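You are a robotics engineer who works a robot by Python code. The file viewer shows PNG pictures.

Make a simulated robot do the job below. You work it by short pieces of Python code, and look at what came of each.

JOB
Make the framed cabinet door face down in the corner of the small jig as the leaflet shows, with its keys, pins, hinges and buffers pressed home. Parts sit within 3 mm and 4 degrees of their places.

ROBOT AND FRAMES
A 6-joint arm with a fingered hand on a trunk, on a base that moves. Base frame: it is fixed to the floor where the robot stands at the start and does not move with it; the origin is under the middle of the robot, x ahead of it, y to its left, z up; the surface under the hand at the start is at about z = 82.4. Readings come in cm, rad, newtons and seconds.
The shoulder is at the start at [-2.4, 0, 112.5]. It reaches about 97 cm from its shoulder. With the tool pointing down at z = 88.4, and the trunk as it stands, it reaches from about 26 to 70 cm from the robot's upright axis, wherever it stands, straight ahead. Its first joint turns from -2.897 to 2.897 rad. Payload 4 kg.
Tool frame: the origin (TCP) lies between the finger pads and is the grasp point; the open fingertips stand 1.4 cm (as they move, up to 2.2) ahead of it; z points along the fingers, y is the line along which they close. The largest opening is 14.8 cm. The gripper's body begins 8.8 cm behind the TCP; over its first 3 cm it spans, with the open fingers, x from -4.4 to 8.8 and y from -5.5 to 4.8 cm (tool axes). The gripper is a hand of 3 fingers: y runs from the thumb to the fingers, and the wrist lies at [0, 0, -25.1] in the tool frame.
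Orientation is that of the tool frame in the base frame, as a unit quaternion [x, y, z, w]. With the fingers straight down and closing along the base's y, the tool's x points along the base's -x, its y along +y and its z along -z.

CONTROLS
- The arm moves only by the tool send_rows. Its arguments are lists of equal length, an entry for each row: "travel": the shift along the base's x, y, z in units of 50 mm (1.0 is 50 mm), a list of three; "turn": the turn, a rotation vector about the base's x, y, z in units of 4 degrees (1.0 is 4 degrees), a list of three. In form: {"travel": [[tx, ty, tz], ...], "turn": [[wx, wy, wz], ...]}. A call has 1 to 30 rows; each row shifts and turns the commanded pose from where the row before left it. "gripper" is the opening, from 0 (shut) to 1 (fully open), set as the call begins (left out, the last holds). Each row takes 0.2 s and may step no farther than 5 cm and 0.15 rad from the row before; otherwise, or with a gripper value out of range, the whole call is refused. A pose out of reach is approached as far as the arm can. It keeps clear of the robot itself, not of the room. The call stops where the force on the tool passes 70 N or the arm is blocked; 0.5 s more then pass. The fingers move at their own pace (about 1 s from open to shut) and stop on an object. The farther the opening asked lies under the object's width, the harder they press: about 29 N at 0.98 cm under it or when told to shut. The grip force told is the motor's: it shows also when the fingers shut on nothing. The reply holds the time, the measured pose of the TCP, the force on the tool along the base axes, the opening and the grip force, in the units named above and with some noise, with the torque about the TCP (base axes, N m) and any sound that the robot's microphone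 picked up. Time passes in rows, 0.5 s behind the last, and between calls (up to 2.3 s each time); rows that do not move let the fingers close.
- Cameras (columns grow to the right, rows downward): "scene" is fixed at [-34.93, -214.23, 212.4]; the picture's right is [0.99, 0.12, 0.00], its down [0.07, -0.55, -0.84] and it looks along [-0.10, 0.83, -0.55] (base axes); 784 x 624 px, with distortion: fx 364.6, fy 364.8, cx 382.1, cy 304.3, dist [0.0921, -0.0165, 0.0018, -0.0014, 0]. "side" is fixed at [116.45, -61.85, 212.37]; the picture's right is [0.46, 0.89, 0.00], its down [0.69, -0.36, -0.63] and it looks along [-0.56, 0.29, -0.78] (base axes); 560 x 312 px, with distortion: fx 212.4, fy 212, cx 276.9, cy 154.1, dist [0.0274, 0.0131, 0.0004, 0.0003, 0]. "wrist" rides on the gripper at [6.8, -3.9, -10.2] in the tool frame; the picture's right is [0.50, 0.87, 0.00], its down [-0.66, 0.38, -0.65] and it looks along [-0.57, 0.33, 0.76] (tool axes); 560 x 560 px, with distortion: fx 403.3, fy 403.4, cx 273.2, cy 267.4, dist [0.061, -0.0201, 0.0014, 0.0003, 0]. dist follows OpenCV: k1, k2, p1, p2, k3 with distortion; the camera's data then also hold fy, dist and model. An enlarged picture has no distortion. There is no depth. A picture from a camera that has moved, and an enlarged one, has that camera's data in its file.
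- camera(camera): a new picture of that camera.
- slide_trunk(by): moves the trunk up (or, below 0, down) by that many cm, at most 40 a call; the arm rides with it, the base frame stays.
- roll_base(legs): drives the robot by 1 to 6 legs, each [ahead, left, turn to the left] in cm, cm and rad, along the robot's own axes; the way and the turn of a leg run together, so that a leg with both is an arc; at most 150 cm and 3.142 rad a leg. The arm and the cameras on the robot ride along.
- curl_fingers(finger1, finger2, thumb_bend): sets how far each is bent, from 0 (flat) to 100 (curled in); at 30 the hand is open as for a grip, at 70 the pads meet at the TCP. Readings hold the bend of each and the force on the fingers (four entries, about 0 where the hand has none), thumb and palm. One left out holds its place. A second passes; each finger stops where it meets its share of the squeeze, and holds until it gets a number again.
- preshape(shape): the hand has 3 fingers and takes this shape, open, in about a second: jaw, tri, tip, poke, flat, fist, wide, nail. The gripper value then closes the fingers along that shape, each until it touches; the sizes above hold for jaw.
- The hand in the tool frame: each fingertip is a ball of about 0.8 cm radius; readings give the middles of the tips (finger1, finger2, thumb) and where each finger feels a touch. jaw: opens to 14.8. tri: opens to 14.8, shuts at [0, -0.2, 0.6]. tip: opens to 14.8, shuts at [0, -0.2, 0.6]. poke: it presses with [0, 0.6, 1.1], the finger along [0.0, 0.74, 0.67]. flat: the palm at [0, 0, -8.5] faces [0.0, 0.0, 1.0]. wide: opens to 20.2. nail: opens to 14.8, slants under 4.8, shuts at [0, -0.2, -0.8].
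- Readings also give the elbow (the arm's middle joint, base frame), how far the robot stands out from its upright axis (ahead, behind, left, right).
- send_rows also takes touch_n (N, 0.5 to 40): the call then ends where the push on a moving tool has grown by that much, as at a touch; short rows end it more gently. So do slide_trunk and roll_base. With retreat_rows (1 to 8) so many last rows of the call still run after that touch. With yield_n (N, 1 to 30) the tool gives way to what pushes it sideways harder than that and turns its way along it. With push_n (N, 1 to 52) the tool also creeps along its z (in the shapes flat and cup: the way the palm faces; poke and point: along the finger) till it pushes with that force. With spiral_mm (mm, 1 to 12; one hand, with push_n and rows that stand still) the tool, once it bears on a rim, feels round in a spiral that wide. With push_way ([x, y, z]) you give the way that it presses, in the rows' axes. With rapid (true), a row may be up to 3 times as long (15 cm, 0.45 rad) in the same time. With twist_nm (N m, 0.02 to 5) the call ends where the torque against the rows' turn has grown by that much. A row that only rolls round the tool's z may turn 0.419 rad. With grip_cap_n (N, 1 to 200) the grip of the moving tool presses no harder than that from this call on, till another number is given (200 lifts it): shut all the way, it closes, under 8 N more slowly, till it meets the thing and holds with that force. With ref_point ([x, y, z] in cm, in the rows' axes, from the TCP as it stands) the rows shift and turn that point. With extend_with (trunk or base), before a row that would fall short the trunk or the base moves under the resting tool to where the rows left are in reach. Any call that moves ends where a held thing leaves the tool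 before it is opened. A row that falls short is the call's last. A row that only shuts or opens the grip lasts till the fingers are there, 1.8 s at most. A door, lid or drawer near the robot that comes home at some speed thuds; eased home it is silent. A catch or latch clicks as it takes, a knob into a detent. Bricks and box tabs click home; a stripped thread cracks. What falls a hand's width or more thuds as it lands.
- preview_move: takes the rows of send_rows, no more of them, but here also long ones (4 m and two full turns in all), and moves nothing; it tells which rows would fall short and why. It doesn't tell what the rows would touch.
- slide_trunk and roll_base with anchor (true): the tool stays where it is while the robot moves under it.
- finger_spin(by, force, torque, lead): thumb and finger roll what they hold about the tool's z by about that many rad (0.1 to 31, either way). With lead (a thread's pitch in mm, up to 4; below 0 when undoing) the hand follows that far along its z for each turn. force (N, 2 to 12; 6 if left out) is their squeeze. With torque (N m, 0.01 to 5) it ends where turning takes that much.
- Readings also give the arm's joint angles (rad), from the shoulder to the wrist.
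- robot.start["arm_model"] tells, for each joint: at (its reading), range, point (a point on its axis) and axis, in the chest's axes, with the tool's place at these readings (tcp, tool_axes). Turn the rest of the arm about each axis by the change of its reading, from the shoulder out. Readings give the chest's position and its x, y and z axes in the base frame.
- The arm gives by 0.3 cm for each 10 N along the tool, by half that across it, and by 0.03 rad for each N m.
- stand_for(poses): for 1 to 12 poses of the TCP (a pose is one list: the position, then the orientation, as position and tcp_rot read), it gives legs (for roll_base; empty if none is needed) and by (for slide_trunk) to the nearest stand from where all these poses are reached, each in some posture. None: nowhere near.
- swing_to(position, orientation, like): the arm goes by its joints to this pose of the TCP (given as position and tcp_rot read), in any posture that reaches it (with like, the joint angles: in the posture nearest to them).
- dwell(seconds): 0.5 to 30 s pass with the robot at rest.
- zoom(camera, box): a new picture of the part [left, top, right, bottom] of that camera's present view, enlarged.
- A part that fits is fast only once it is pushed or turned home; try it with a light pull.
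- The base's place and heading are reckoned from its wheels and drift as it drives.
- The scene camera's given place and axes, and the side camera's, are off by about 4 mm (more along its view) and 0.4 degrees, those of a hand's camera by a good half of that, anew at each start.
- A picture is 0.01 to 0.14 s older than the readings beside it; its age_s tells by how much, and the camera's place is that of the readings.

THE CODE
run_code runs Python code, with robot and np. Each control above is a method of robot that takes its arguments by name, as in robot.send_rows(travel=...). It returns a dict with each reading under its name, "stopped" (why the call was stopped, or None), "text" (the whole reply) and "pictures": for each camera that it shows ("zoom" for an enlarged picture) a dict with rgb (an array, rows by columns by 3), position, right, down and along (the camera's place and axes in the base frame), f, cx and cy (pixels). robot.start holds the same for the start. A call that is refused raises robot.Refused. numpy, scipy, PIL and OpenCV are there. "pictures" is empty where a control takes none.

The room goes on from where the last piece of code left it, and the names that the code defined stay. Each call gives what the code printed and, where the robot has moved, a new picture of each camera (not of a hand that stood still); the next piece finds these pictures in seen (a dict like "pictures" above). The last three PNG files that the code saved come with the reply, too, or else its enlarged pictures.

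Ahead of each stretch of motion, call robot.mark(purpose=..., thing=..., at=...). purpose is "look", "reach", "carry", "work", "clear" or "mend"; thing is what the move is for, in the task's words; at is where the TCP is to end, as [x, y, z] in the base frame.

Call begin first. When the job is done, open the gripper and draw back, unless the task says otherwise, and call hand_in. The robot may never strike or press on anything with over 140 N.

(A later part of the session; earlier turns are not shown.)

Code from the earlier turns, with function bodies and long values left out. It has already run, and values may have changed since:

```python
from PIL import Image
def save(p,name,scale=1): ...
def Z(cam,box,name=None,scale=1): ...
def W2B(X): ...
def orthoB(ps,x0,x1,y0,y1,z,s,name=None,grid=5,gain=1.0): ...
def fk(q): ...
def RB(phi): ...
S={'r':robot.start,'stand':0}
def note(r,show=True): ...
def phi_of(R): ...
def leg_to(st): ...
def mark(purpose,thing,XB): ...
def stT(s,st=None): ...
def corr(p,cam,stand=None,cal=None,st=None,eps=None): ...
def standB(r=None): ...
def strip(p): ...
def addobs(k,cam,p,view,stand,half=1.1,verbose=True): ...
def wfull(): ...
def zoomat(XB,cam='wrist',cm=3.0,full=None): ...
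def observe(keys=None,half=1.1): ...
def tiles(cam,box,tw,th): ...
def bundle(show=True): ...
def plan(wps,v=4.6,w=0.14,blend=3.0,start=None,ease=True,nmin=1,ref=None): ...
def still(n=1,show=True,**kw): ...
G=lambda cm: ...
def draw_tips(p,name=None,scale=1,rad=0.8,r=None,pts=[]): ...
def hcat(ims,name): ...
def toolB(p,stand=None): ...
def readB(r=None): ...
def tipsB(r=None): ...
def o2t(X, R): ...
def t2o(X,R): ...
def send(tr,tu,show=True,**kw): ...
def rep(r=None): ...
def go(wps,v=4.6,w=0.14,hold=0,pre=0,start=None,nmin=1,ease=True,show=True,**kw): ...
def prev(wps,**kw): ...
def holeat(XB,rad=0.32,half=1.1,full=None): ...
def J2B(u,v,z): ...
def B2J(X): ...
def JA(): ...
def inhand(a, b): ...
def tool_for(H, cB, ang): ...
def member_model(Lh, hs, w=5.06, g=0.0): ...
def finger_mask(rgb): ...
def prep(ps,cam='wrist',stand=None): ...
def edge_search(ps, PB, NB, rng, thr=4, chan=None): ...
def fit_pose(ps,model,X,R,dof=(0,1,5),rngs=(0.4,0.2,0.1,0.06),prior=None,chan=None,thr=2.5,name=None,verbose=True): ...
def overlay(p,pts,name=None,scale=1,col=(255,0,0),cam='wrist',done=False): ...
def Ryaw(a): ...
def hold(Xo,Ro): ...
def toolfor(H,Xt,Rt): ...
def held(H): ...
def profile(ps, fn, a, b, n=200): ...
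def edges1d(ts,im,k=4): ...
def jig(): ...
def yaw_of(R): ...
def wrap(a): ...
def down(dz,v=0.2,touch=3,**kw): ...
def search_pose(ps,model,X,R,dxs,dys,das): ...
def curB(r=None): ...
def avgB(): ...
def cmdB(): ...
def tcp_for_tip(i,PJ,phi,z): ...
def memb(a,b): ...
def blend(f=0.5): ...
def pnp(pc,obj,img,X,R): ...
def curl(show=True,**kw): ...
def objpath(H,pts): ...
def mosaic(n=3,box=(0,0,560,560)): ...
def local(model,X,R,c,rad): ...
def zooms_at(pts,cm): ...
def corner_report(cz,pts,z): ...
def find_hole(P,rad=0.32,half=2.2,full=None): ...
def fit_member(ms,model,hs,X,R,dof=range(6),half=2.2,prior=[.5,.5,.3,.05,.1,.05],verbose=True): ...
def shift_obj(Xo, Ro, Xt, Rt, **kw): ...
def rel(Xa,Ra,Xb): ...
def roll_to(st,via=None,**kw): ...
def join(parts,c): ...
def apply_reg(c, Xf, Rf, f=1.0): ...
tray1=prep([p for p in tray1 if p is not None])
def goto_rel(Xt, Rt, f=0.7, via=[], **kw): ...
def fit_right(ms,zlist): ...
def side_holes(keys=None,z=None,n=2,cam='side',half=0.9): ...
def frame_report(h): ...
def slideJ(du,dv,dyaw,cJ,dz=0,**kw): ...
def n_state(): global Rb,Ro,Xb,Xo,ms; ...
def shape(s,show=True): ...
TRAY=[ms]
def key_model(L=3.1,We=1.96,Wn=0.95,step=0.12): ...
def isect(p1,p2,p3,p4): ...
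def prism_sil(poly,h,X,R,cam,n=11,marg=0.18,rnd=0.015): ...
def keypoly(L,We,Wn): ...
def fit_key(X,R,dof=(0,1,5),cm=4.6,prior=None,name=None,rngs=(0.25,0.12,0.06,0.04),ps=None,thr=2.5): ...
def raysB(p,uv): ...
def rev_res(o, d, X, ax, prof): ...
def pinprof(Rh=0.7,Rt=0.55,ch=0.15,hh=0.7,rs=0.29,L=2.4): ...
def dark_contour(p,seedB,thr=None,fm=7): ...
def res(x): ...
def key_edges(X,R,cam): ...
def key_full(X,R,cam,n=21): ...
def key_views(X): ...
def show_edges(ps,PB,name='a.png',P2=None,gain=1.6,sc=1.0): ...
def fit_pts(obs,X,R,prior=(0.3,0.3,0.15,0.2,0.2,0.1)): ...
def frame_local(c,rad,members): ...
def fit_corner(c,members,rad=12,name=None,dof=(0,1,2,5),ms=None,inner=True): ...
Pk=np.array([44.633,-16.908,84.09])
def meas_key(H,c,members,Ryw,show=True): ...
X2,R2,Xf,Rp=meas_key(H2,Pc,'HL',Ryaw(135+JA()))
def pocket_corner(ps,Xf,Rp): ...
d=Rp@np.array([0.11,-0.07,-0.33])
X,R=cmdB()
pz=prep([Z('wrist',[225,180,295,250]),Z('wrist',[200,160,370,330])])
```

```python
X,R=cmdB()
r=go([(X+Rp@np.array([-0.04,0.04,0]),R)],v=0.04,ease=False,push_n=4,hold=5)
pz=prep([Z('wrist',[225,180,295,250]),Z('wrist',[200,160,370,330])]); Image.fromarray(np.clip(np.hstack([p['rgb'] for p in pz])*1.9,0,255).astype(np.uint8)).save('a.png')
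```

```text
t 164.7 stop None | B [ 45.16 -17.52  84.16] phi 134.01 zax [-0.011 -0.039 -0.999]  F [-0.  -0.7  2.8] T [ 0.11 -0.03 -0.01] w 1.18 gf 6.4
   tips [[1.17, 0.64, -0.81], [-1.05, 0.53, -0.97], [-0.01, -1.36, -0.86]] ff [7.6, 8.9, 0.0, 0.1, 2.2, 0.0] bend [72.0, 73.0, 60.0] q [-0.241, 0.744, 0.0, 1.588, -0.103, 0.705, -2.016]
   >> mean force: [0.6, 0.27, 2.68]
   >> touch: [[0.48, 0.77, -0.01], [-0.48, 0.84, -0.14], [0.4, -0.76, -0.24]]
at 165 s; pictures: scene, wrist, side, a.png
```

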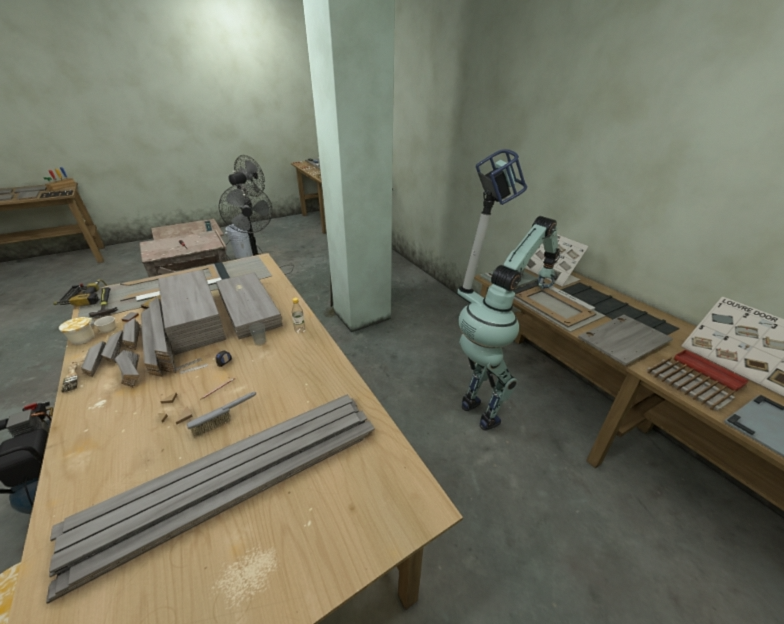

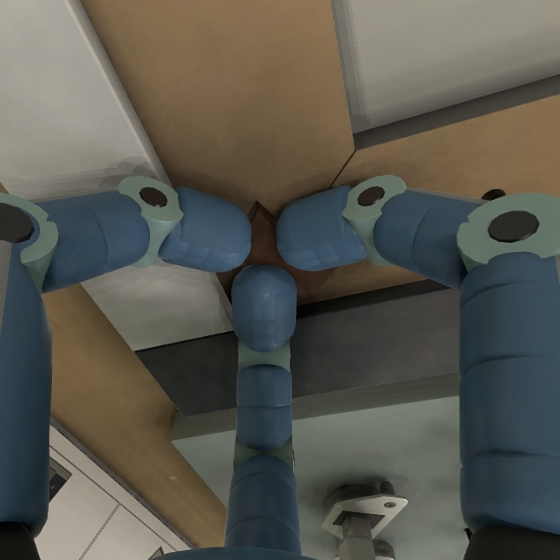

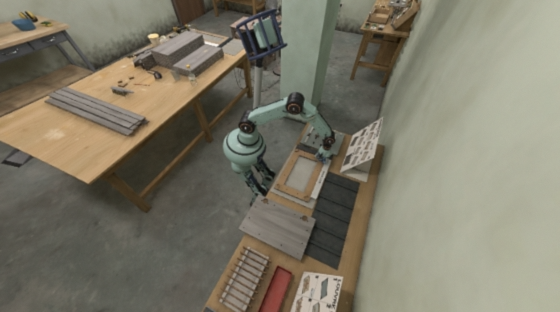

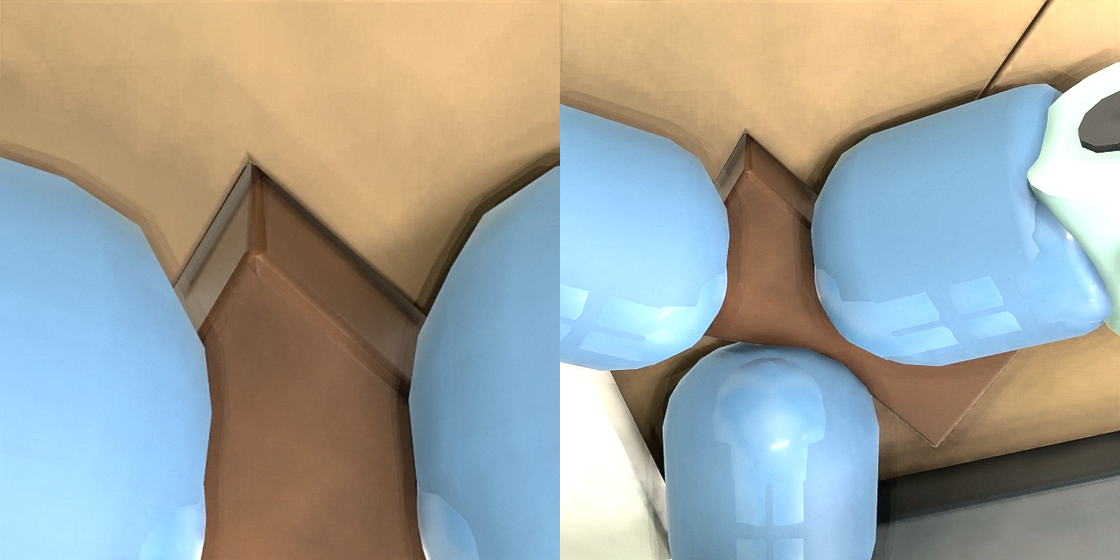

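```python
mark('work','key',Pk+[0,0,0.1])
X,R=cmdB()
r=go([(X+[0,0,0.25],R),(X+[0,0,0.9],R),(np.r_[Pk[:2]+[0.03,0.05],X[2]+1.3],134)],v=[0.25,0.6,0.6],gripper=G(1.9),pre=1,hold=0)
pz=prep([Z('wrist',[200,130,370,300])]); save(np.clip(pz[0]['rgb']*1.7,0,255).astype(np.uint8),'a.png',2)
```

```text
t 166.9 stop None | B [ 44.65 -16.83  85.32] phi 134.05 zax [-0.001 -0.007 -1.   ]  err [-0.02  0.02 -0.15] [-6.9  0.7  0.8] F [ 0.1  0.1 -0.6] T [ 0.    0.   -0.01] w 1.85 gf 0.0
   tips [[1.57, 0.94, -0.82], [-1.5, 0.94, -0.89], [0.01, -1.75, -0.83]] ff [0.0, 0.0, 0.1, 0.0, 0.0, 0.0] bend [71.0, 70.0, 58.0] q [-0.243, 0.703, 0.0, 1.628, -0.059, 0.682, -2.049]
at 167 s; pictures: scene, wrist, side, a.png
```

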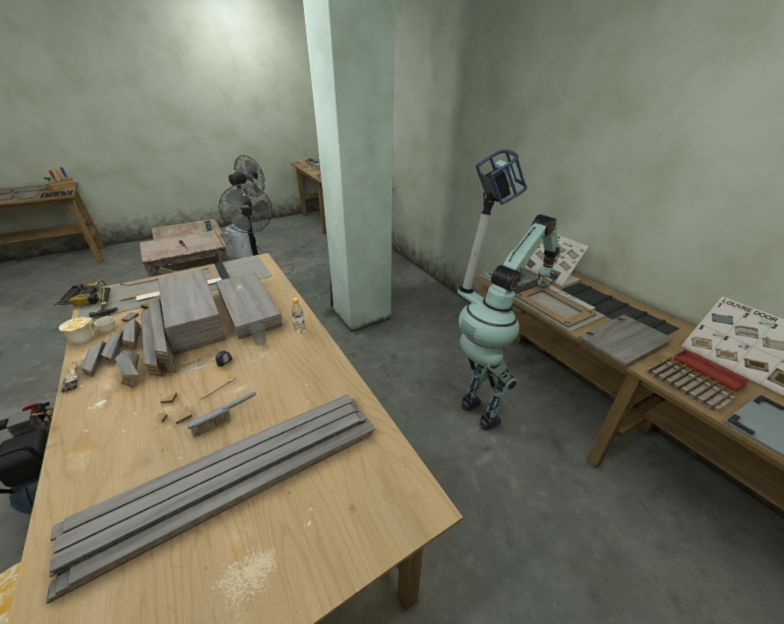

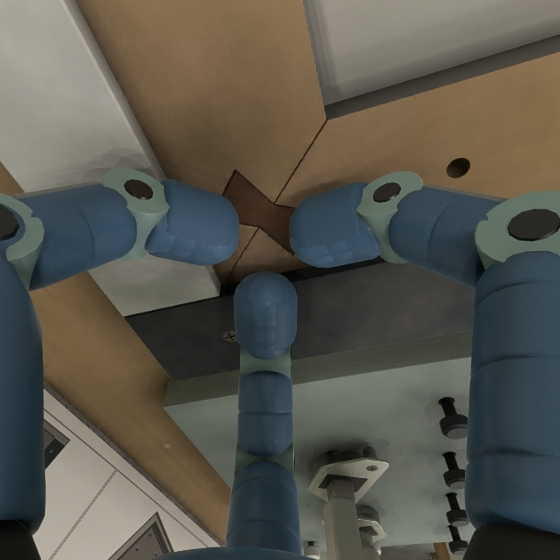

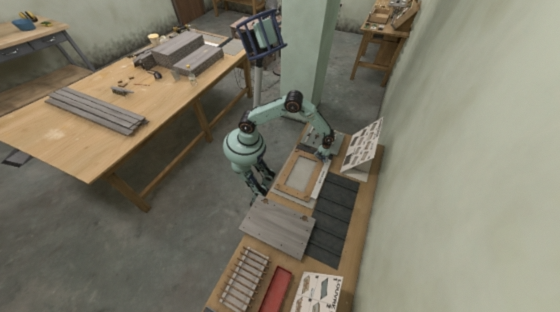

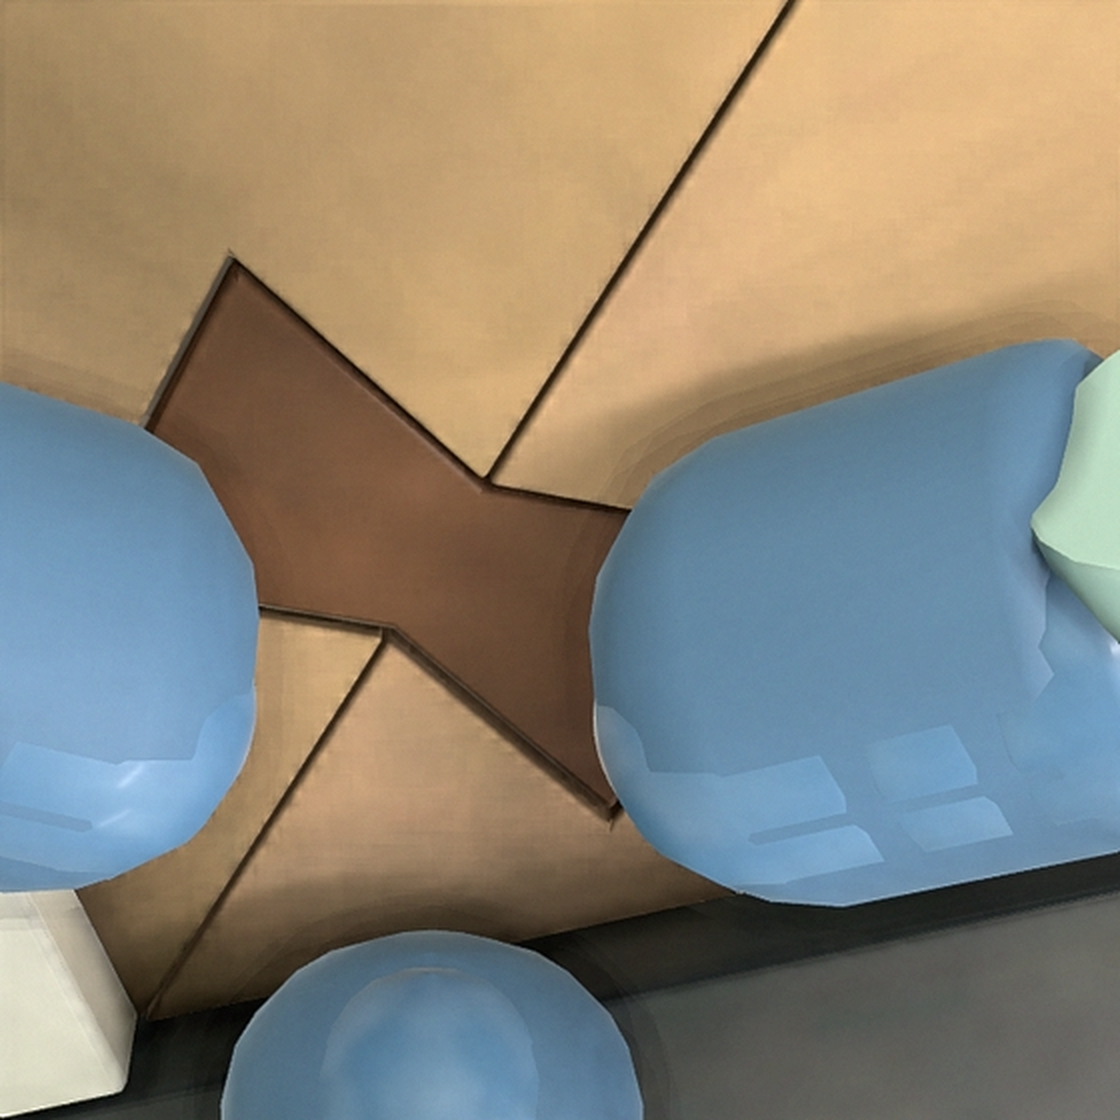

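```python
ps=zooms_at([Pk],5)
Xp,Rp,info=fit_pose(ps,key_model(3.22,2.03,1.0),Pk,Ryaw(135.3),dof=(0,1,5),rngs=(0.2,0.1,0.06))
T=Xp-0.55*Rp[:,0]
r=goto_rel(np.r_[T[:2],84.5],135,v=0.4,gripper=0,grip_cap_n=200,hold=1)
r=still(12,push_n=25)
pz=prep([Z('wrist',[200,160,370,330])]); save(np.clip(pz[0]['rgb']*1.7,0,255).astype(np.uint8),'a.png',2)
```

```text
fit n 20 inl 20 med 0.006 X [ 44.612 -16.837  84.09 ] yaw 134.48 normal [0. 0. 1.]
t 168.3 stop None | B [ 45.02 -17.15  84.41] phi 135.05 zax [-0.002 -0.005 -1.   ]  err [ 0.01  0.09 -0.2 ] [-7.6  2.5  1.2] F [-0.7  0.7  0.2] T [-0.02  0.    0.01] w 0.01 gf 29.4
   tips [[0.55, 0.34, -0.88], [-0.57, 0.23, -0.77], [-0.04, -0.6, -0.94]] ff [0.0, 0.0, 0.0, 0.0, 0.0, 0.0] bend [75.0, 75.0, 84.0] q [-0.236, 0.728, 0.0, 1.614, -0.058, 0.675, -2.075]
t 170.8 stop None | B [ 45.15 -17.08  84.02] phi 135.09 zax [ 0.011  0.015 -1.   ]  F [-2.6  1.8 25.3] T [ 0.66 -0.13  0.05] w 0.01 gf 29.1
   tips [[0.58, 0.21, -0.85], [-0.35, 0.32, -0.81], [-0.04, -0.6, -0.94]] ff [0.0, 24.9, 0.0, 0.0, 0.0, 0.0] bend [75.0, 76.0, 84.0] q [-0.227, 0.733, 0.0, 1.621, -0.028, 0.646, -2.107]
   >> mean force: [-2.2, -0.17, 21.07]
   >> touch: [-, [-2.28, 1.41, -0.47], -]
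at 171 s; pictures: scene, wrist, side, a.png
```

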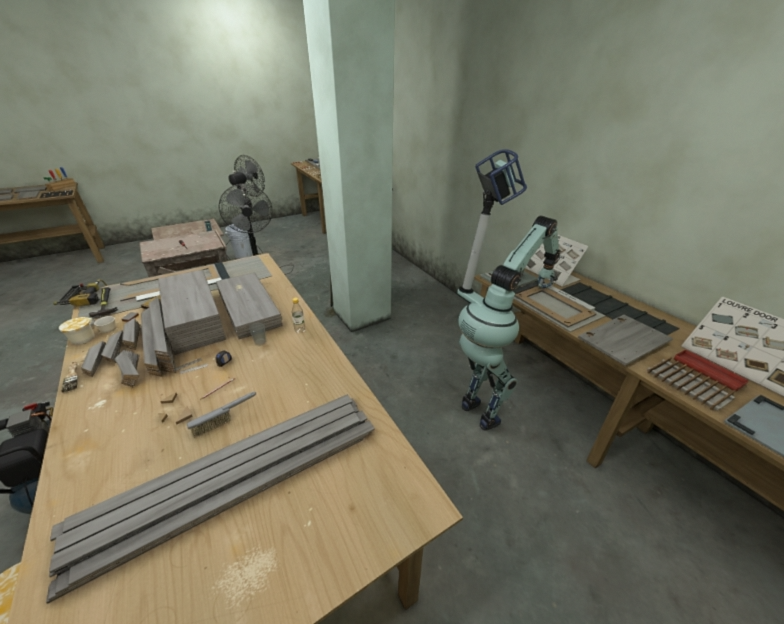

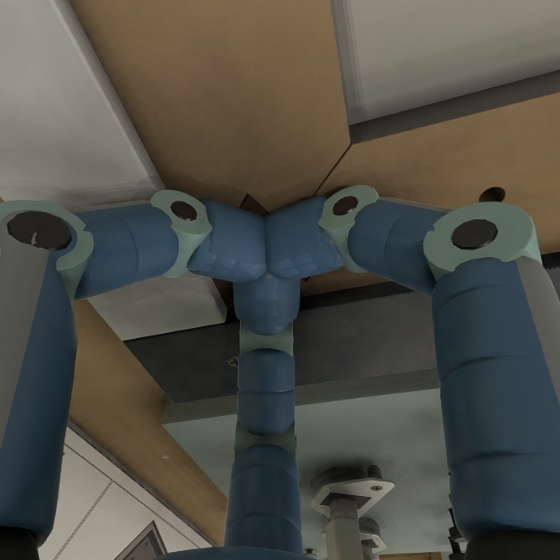

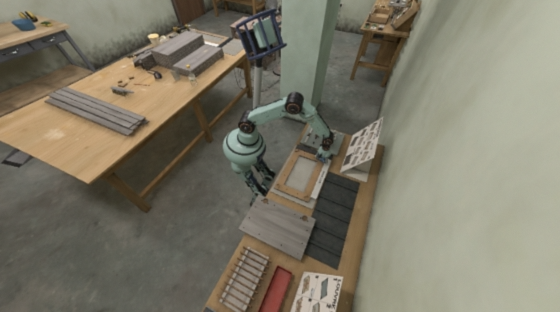

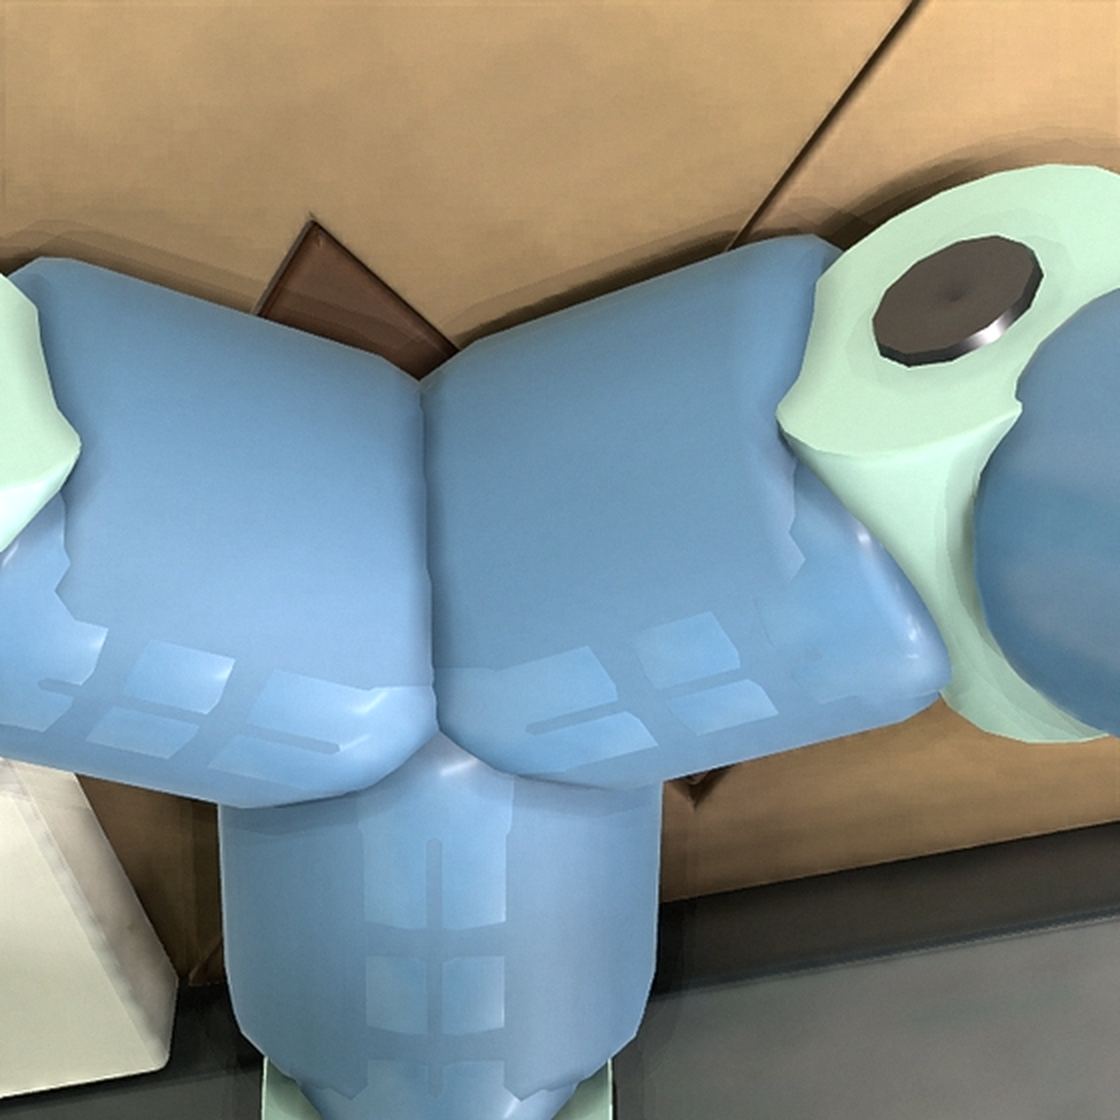

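```python
mark('mend','key',[45.0,-17.2,85.6])
X,R=cmdB()
r=go([([45.0,-17.2,86.3],135)],v=1.0)
r=curl(thumb_bend=70)
p=Z('wrist',[150,130,410,390]); draw_tips(p,'a.png',2)
```

```text
t 171.9 stop None | B [ 44.79 -17.4   85.09] phi 134.73 zax [-0.007 -0.014 -1.   ]  err [-0.21 -0.2  -1.21] [-14.    7.3  -4.8] F [-0.4  0.5  0.4] T [0.02 0.01 0.  ] w 0.01 gf 29.7
   tips [[0.64, 0.24, -0.94], [-0.49, 0.35, -0.85], [-0.04, -0.6, -0.94]] ff [0.0, 0.0, 0.0, 0.0, 0.0, 0.0] bend [75.0, 76.0, 84.0] q [-0.236, 0.709, 0.0, 1.621, -0.066, 0.695, -2.063]
t 172.8 stop None | B [ 44.79 -17.39  85.04] phi 134.73 zax [-0.008 -0.015 -1.   ]  err [-0.21 -0.19 -1.26] [-14.7   8.3  -4.7] F [-0.1  0.1  0.3] T [ 0.   -0.03 -0.04] w 0.01 gf 0.1
   tips [[0.46, 0.52, -0.63], [-0.47, 0.49, -0.49], [0.09, -0.3, -0.68]] ff [0.0, 0.1, 0.0, 0.0, 0.0, 0.0] bend [74.0, 74.0, 68.0] q [-0.236, 0.71, 0.0, 1.62, -0.066, 0.696, -2.063]
   >> mean force: [-0.05, 0.02, -0.15]
at 173 s; pictures: scene, wrist, side, a.png
```

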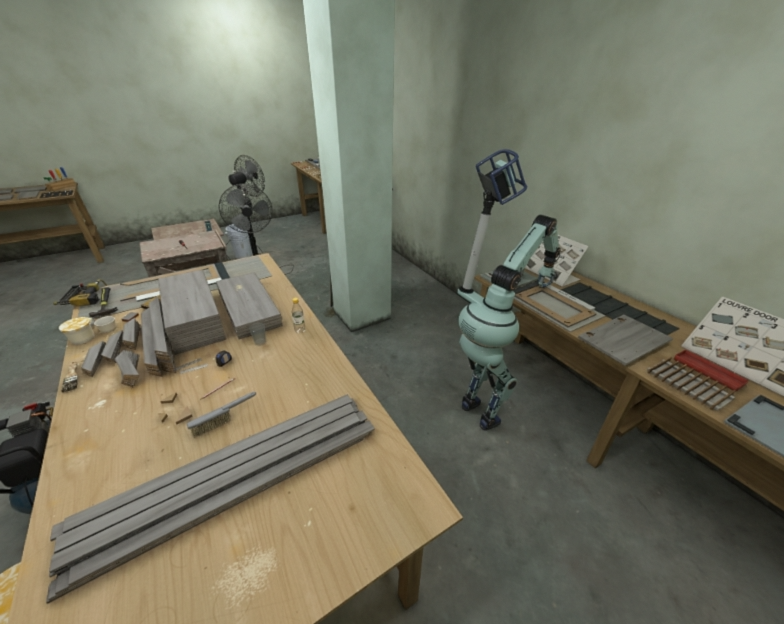

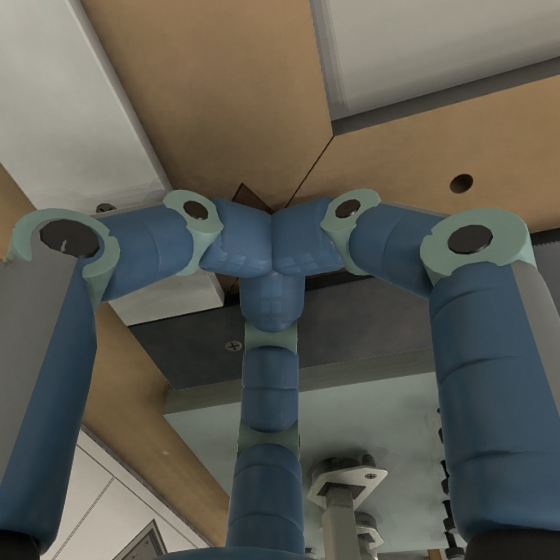

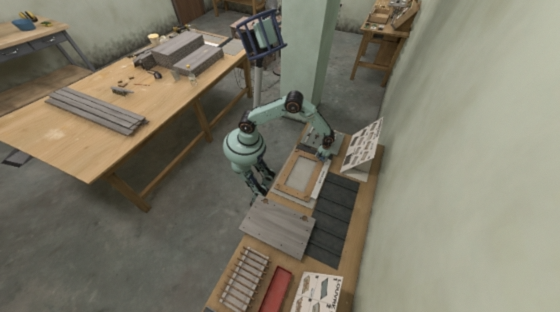

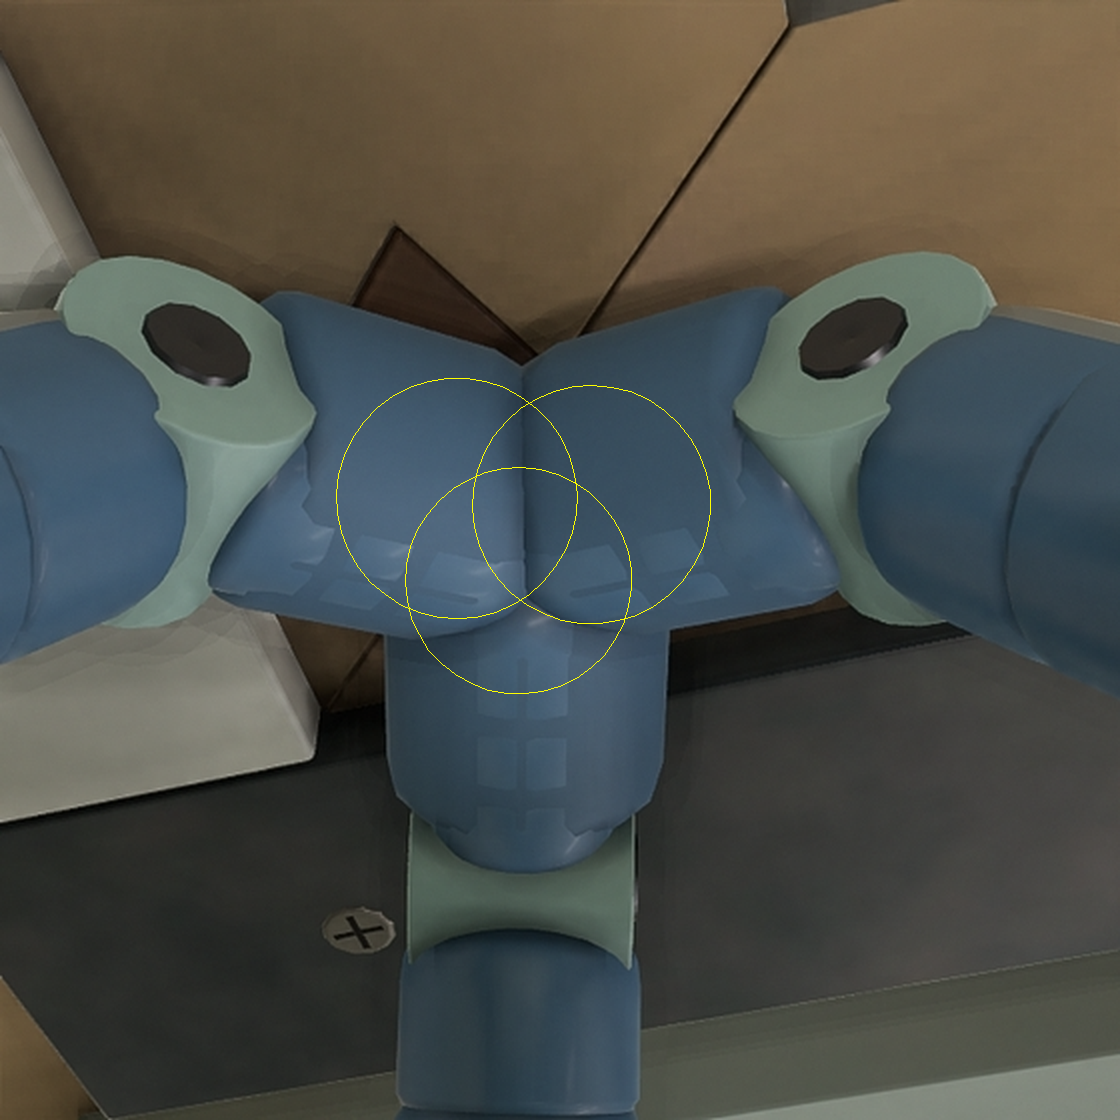

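```python
S['cmd']=None
mark('work','key',[44.35,-17.1,84.3])
r=go([([44.33,-17.13,84.8],105)],v=0.5,w=0.14,hold=1)
r=down(1.0,v=0.15,touch=3)
p=Z('wrist',[150,130,410,390]); draw_tips(p,'a.png',2)
```

```text
t 174.6 stop None | B [ 44.3  -17.12  84.81] phi 104.85 zax [-0.005  0.003 -1.   ]  err [-0.03  0.01  0.01] [ 2.6  5.  -2.7] F [0.5 0.1 0.2] T [-0.04 -0.02  0.02] w 0.01 gf 0.0
   tips [[0.46, 0.52, -0.63], [-0.47, 0.49, -0.49], [0.09, -0.3, -0.68]] ff [0.0, 0.0, 0.0, 0.0, 0.0, 0.0] bend [74.0, 74.0, 68.0] q [-0.236, 0.707, 0.0, 1.642, -0.044, 0.667, -1.56]
t 176.7 stop stopped in row 7: the force on the tool changed by as much as was asked; the commanded pose now lies on the row's line, as far along as the tool got | B [ 44.47 -17.07  84.22] phi 105.01 zax [-0.005  0.001 -1.   ]  F [-0.5 -0.   0.9] T [ 0.01 -0.02 -0.01] w 0.01 gf 0.0
   tips [[0.46, 0.52, -0.63], [-0.47, 0.49, -0.49], [0.09, -0.3, -0.68]] ff [0.0, 0.0, 0.0, 0.0, 0.0, 0.1] bend [74.0, 74.0, 68.0] q [-0.236, 0.721, 0.0, 1.637, -0.045, 0.66, -1.56]
   >> stopped in row 7: the force on the tool changed by as much as was asked; the commanded pose now lies on the row's line, as far along as the tool got
at 177 s; pictures: scene, wrist, side, a.png
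```

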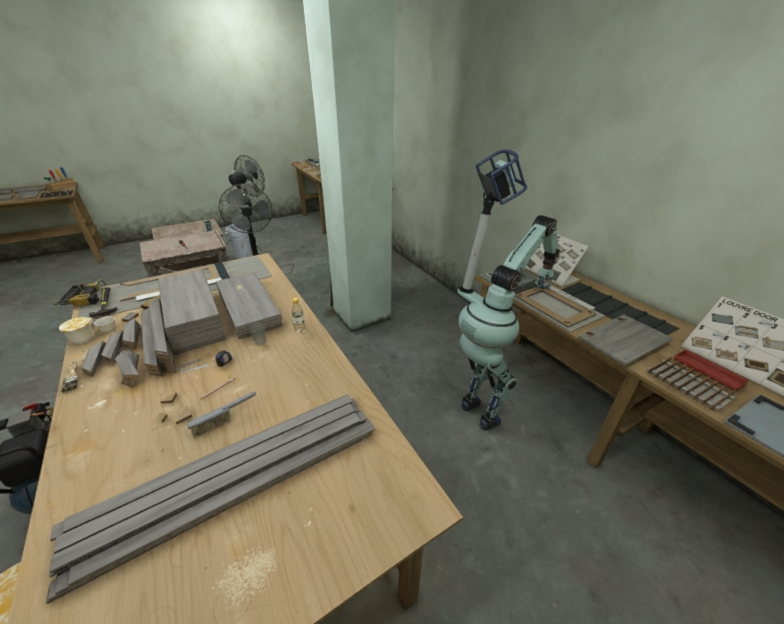

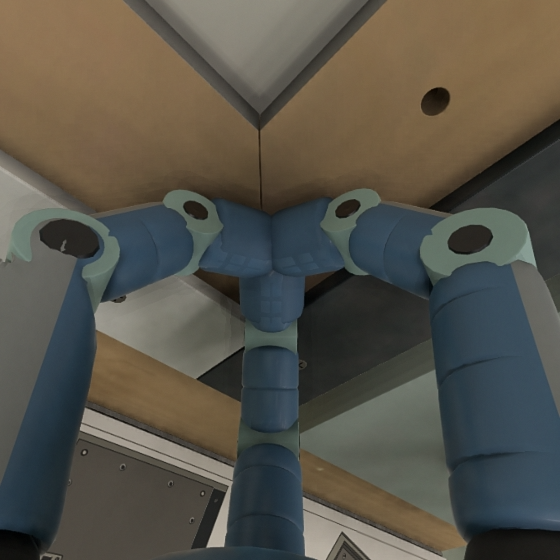

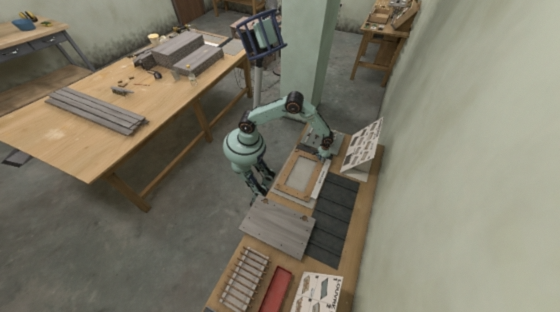

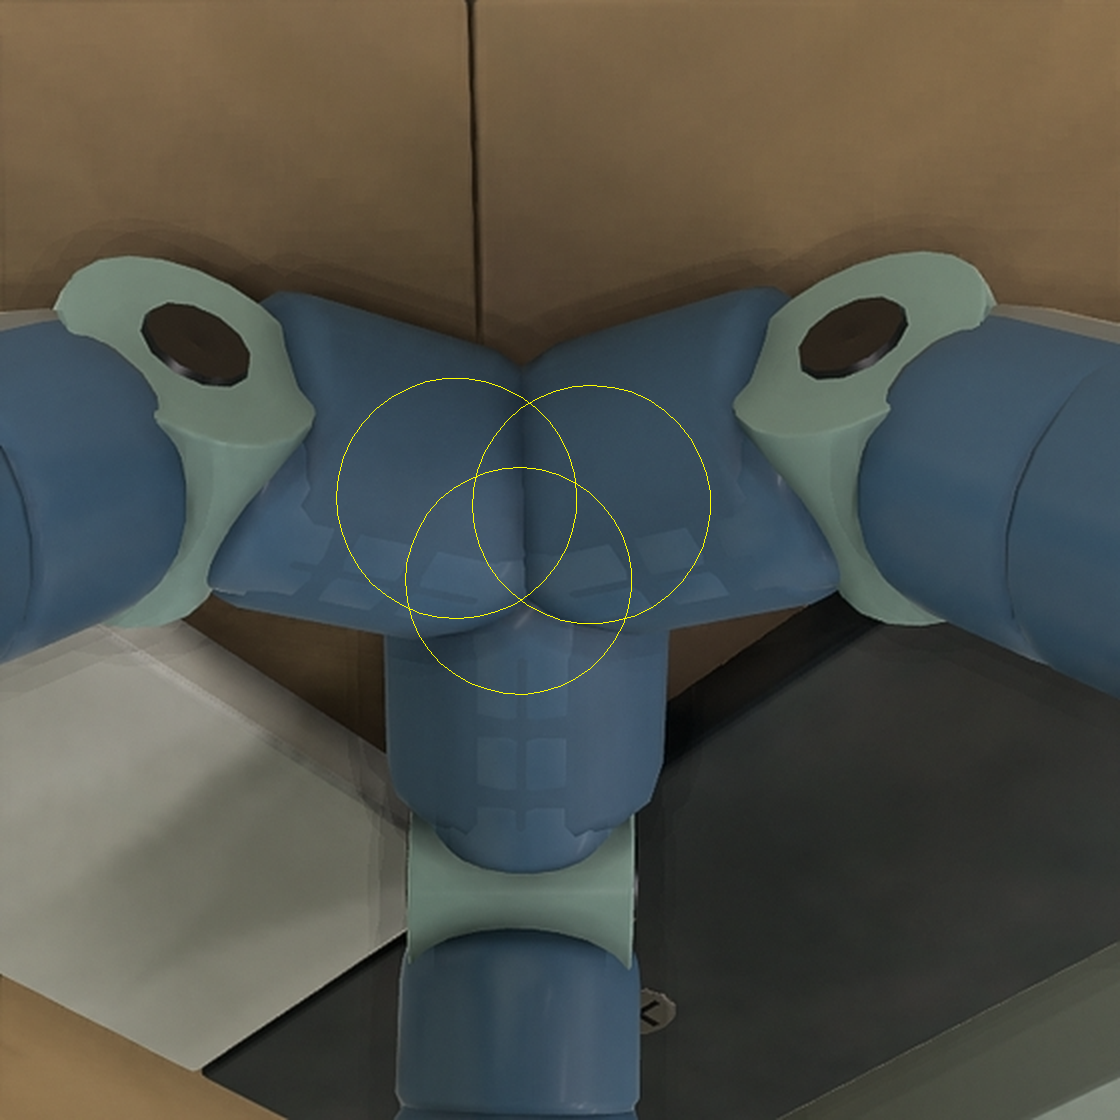

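```python
r=still(9,push_n=25)
```

```text
t 178.6 stop None | B [ 44.44 -17.1   84.1 ] phi 105.08 zax [ 0.001  0.004 -1.   ]  F [-1.3  2.4 23.6] T [ 0.01  0.04 -0.03] w 0.01 gf 0.1
   tips [[0.56, 0.51, -0.57], [-0.52, 0.53, -0.63], [-0.05, -0.41, -0.6]] ff [0.1, 0.0, 0.0, 0.1, 0.0, 0.1] bend [74.0, 74.0, 68.0] q [-0.234, 0.724, 0.0, 1.637, -0.045, 0.651, -1.56]
   >> mean force: [-1.75, -0.08, 21.39]
at 179 s; pictures: scene, wrist, side
```

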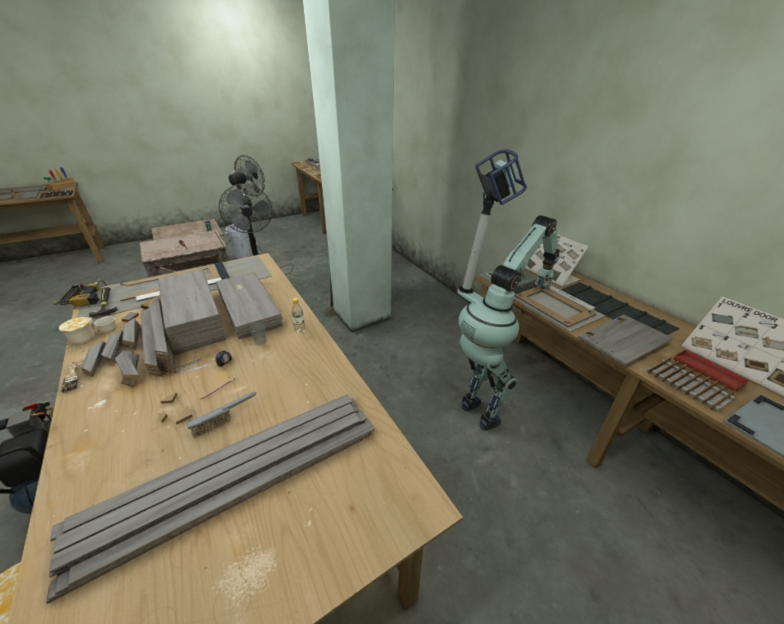

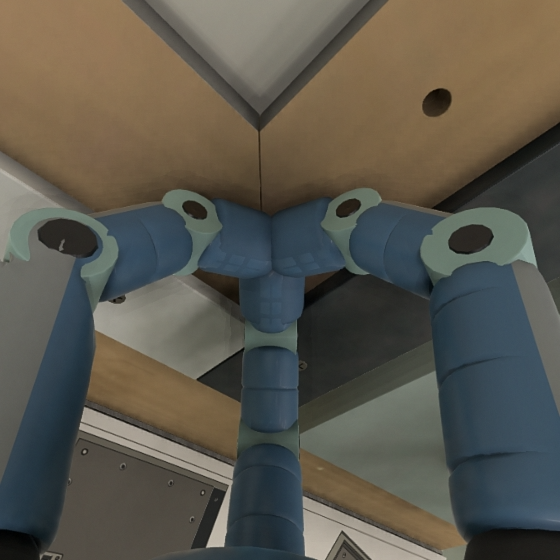

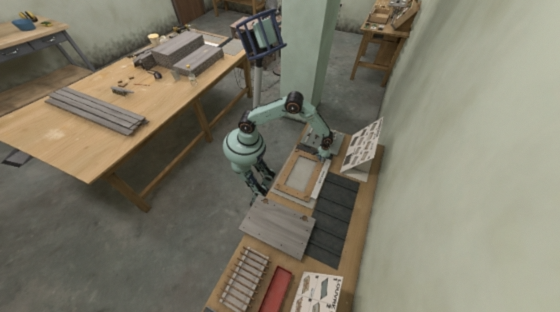

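```python
print(type(TRAY),len(TRAY),len(tray1))
a=orthoB(TRAY[0],22,42,-2,20,83.6,40,None,grid=2,gain=1.3); b=orthoB(tray1,22,42,-2,20,83.6,40,None,grid=2,gain=1.3)
Image.fromarray(np.hstack([a,b])).save('a.png')
print(W2B(TRAY[0][0]['position']),W2B(tray1[0]['position']))
p=Z('side',[310,122,366,160],'s.png',2)
```

```text
<class 'list'> 1 3
[28.89263422 -4.78048165 98.80894536] [ 15.79665636 -31.12962511  97.61983887]
at 179 s; pictures: a.png, s.png
```

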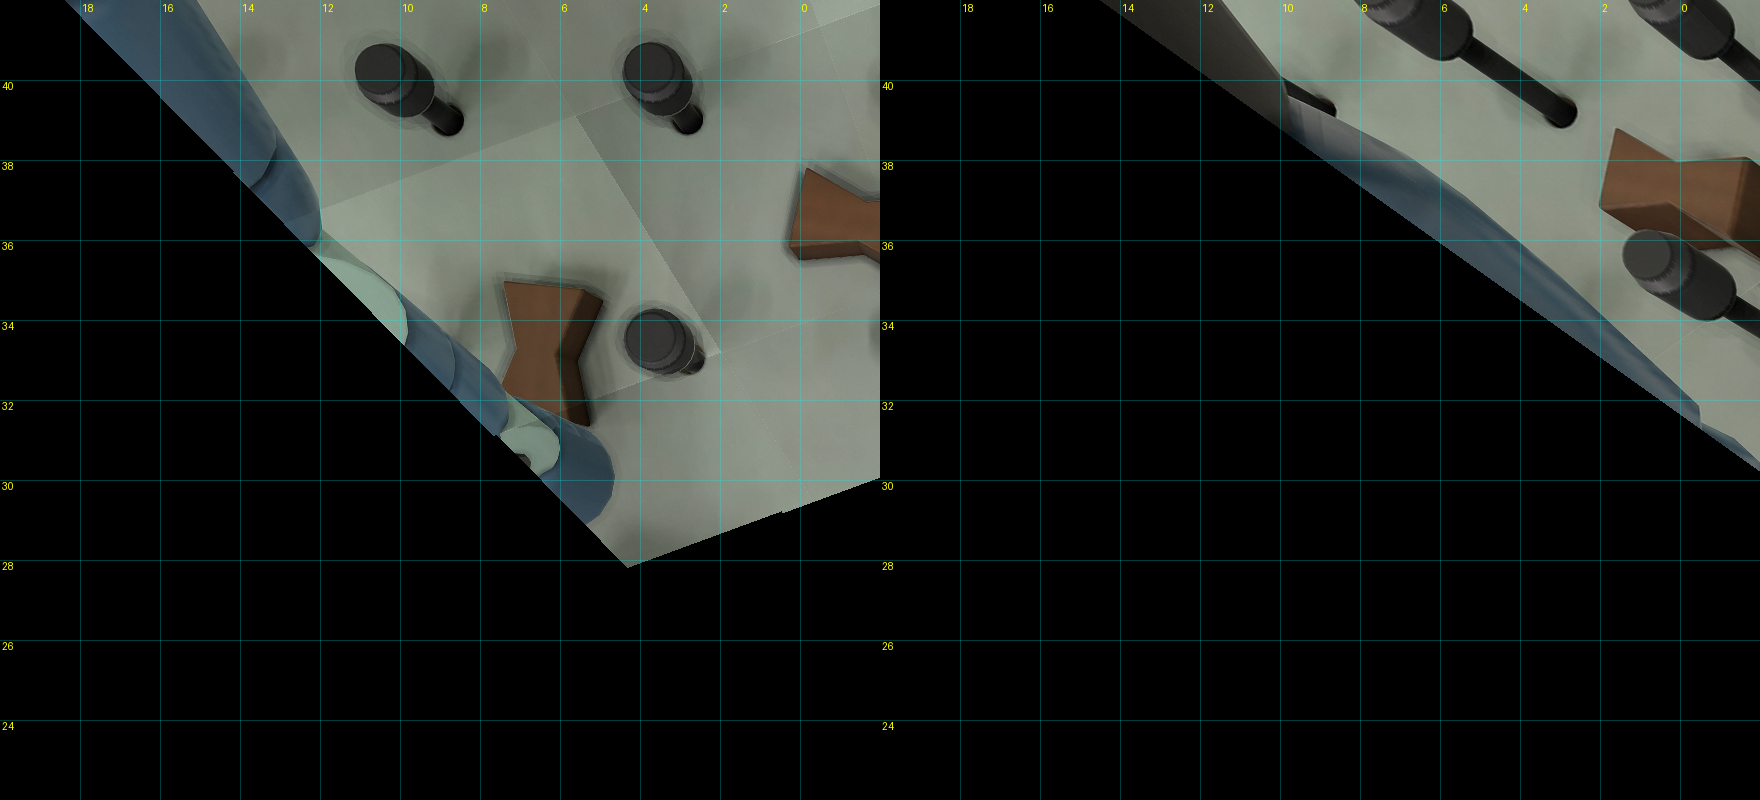

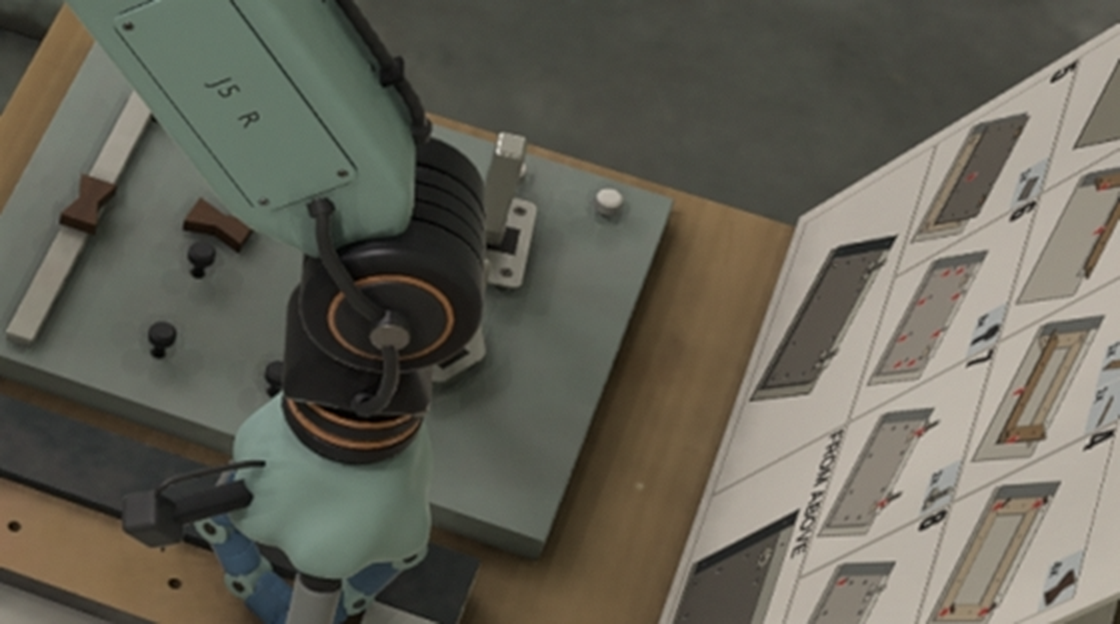

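```python
mark('clear','key',[43.6,-16.2,87])
X,R=cmdB()
r=go([(X+[0,0,2.2],R),(X+[-0.8,0.9,4.0],103)],v=[1.2,2.0],gripper=None) if 0 else go([(X+[0,0,1.4],R)],v=1.0,ease=False,show=False)
r=go([(X+[-0.6,0.7,3.6],103)],v=1.5,gripper=G(3.4),ease=False)
S['cmd']=None
ps=zooms_at([Pk],5.5); save(np.clip(ps[0]['rgb']*1.7,0,255).astype(np.uint8),'a.png',2)
```

```text
t 180.2 stop None | B [ 43.76 -16.37  86.7 ] phi 103.12 zax [-0.006 -0.006 -1.   ]  err [-0.08  0.03 -1.03] [-5.6  6.2  2.1] F [0.  0.2 0.8] T [ 0.   -0.03 -0.03] w 3.03 gf 0.1
   tips [[2.12, 1.23, -0.83], [-2.18, 1.22, -0.78], [0.02, -2.5, -0.74]] ff [0.0, 0.0, 0.0, 0.0, 0.0, 0.0] bend [66.0, 66.0, 54.0] q [-0.255, 0.667, 0.0, 1.655, -0.058, 0.702, -1.499]
at 180 s; pictures: scene, wrist, side, a.png
```

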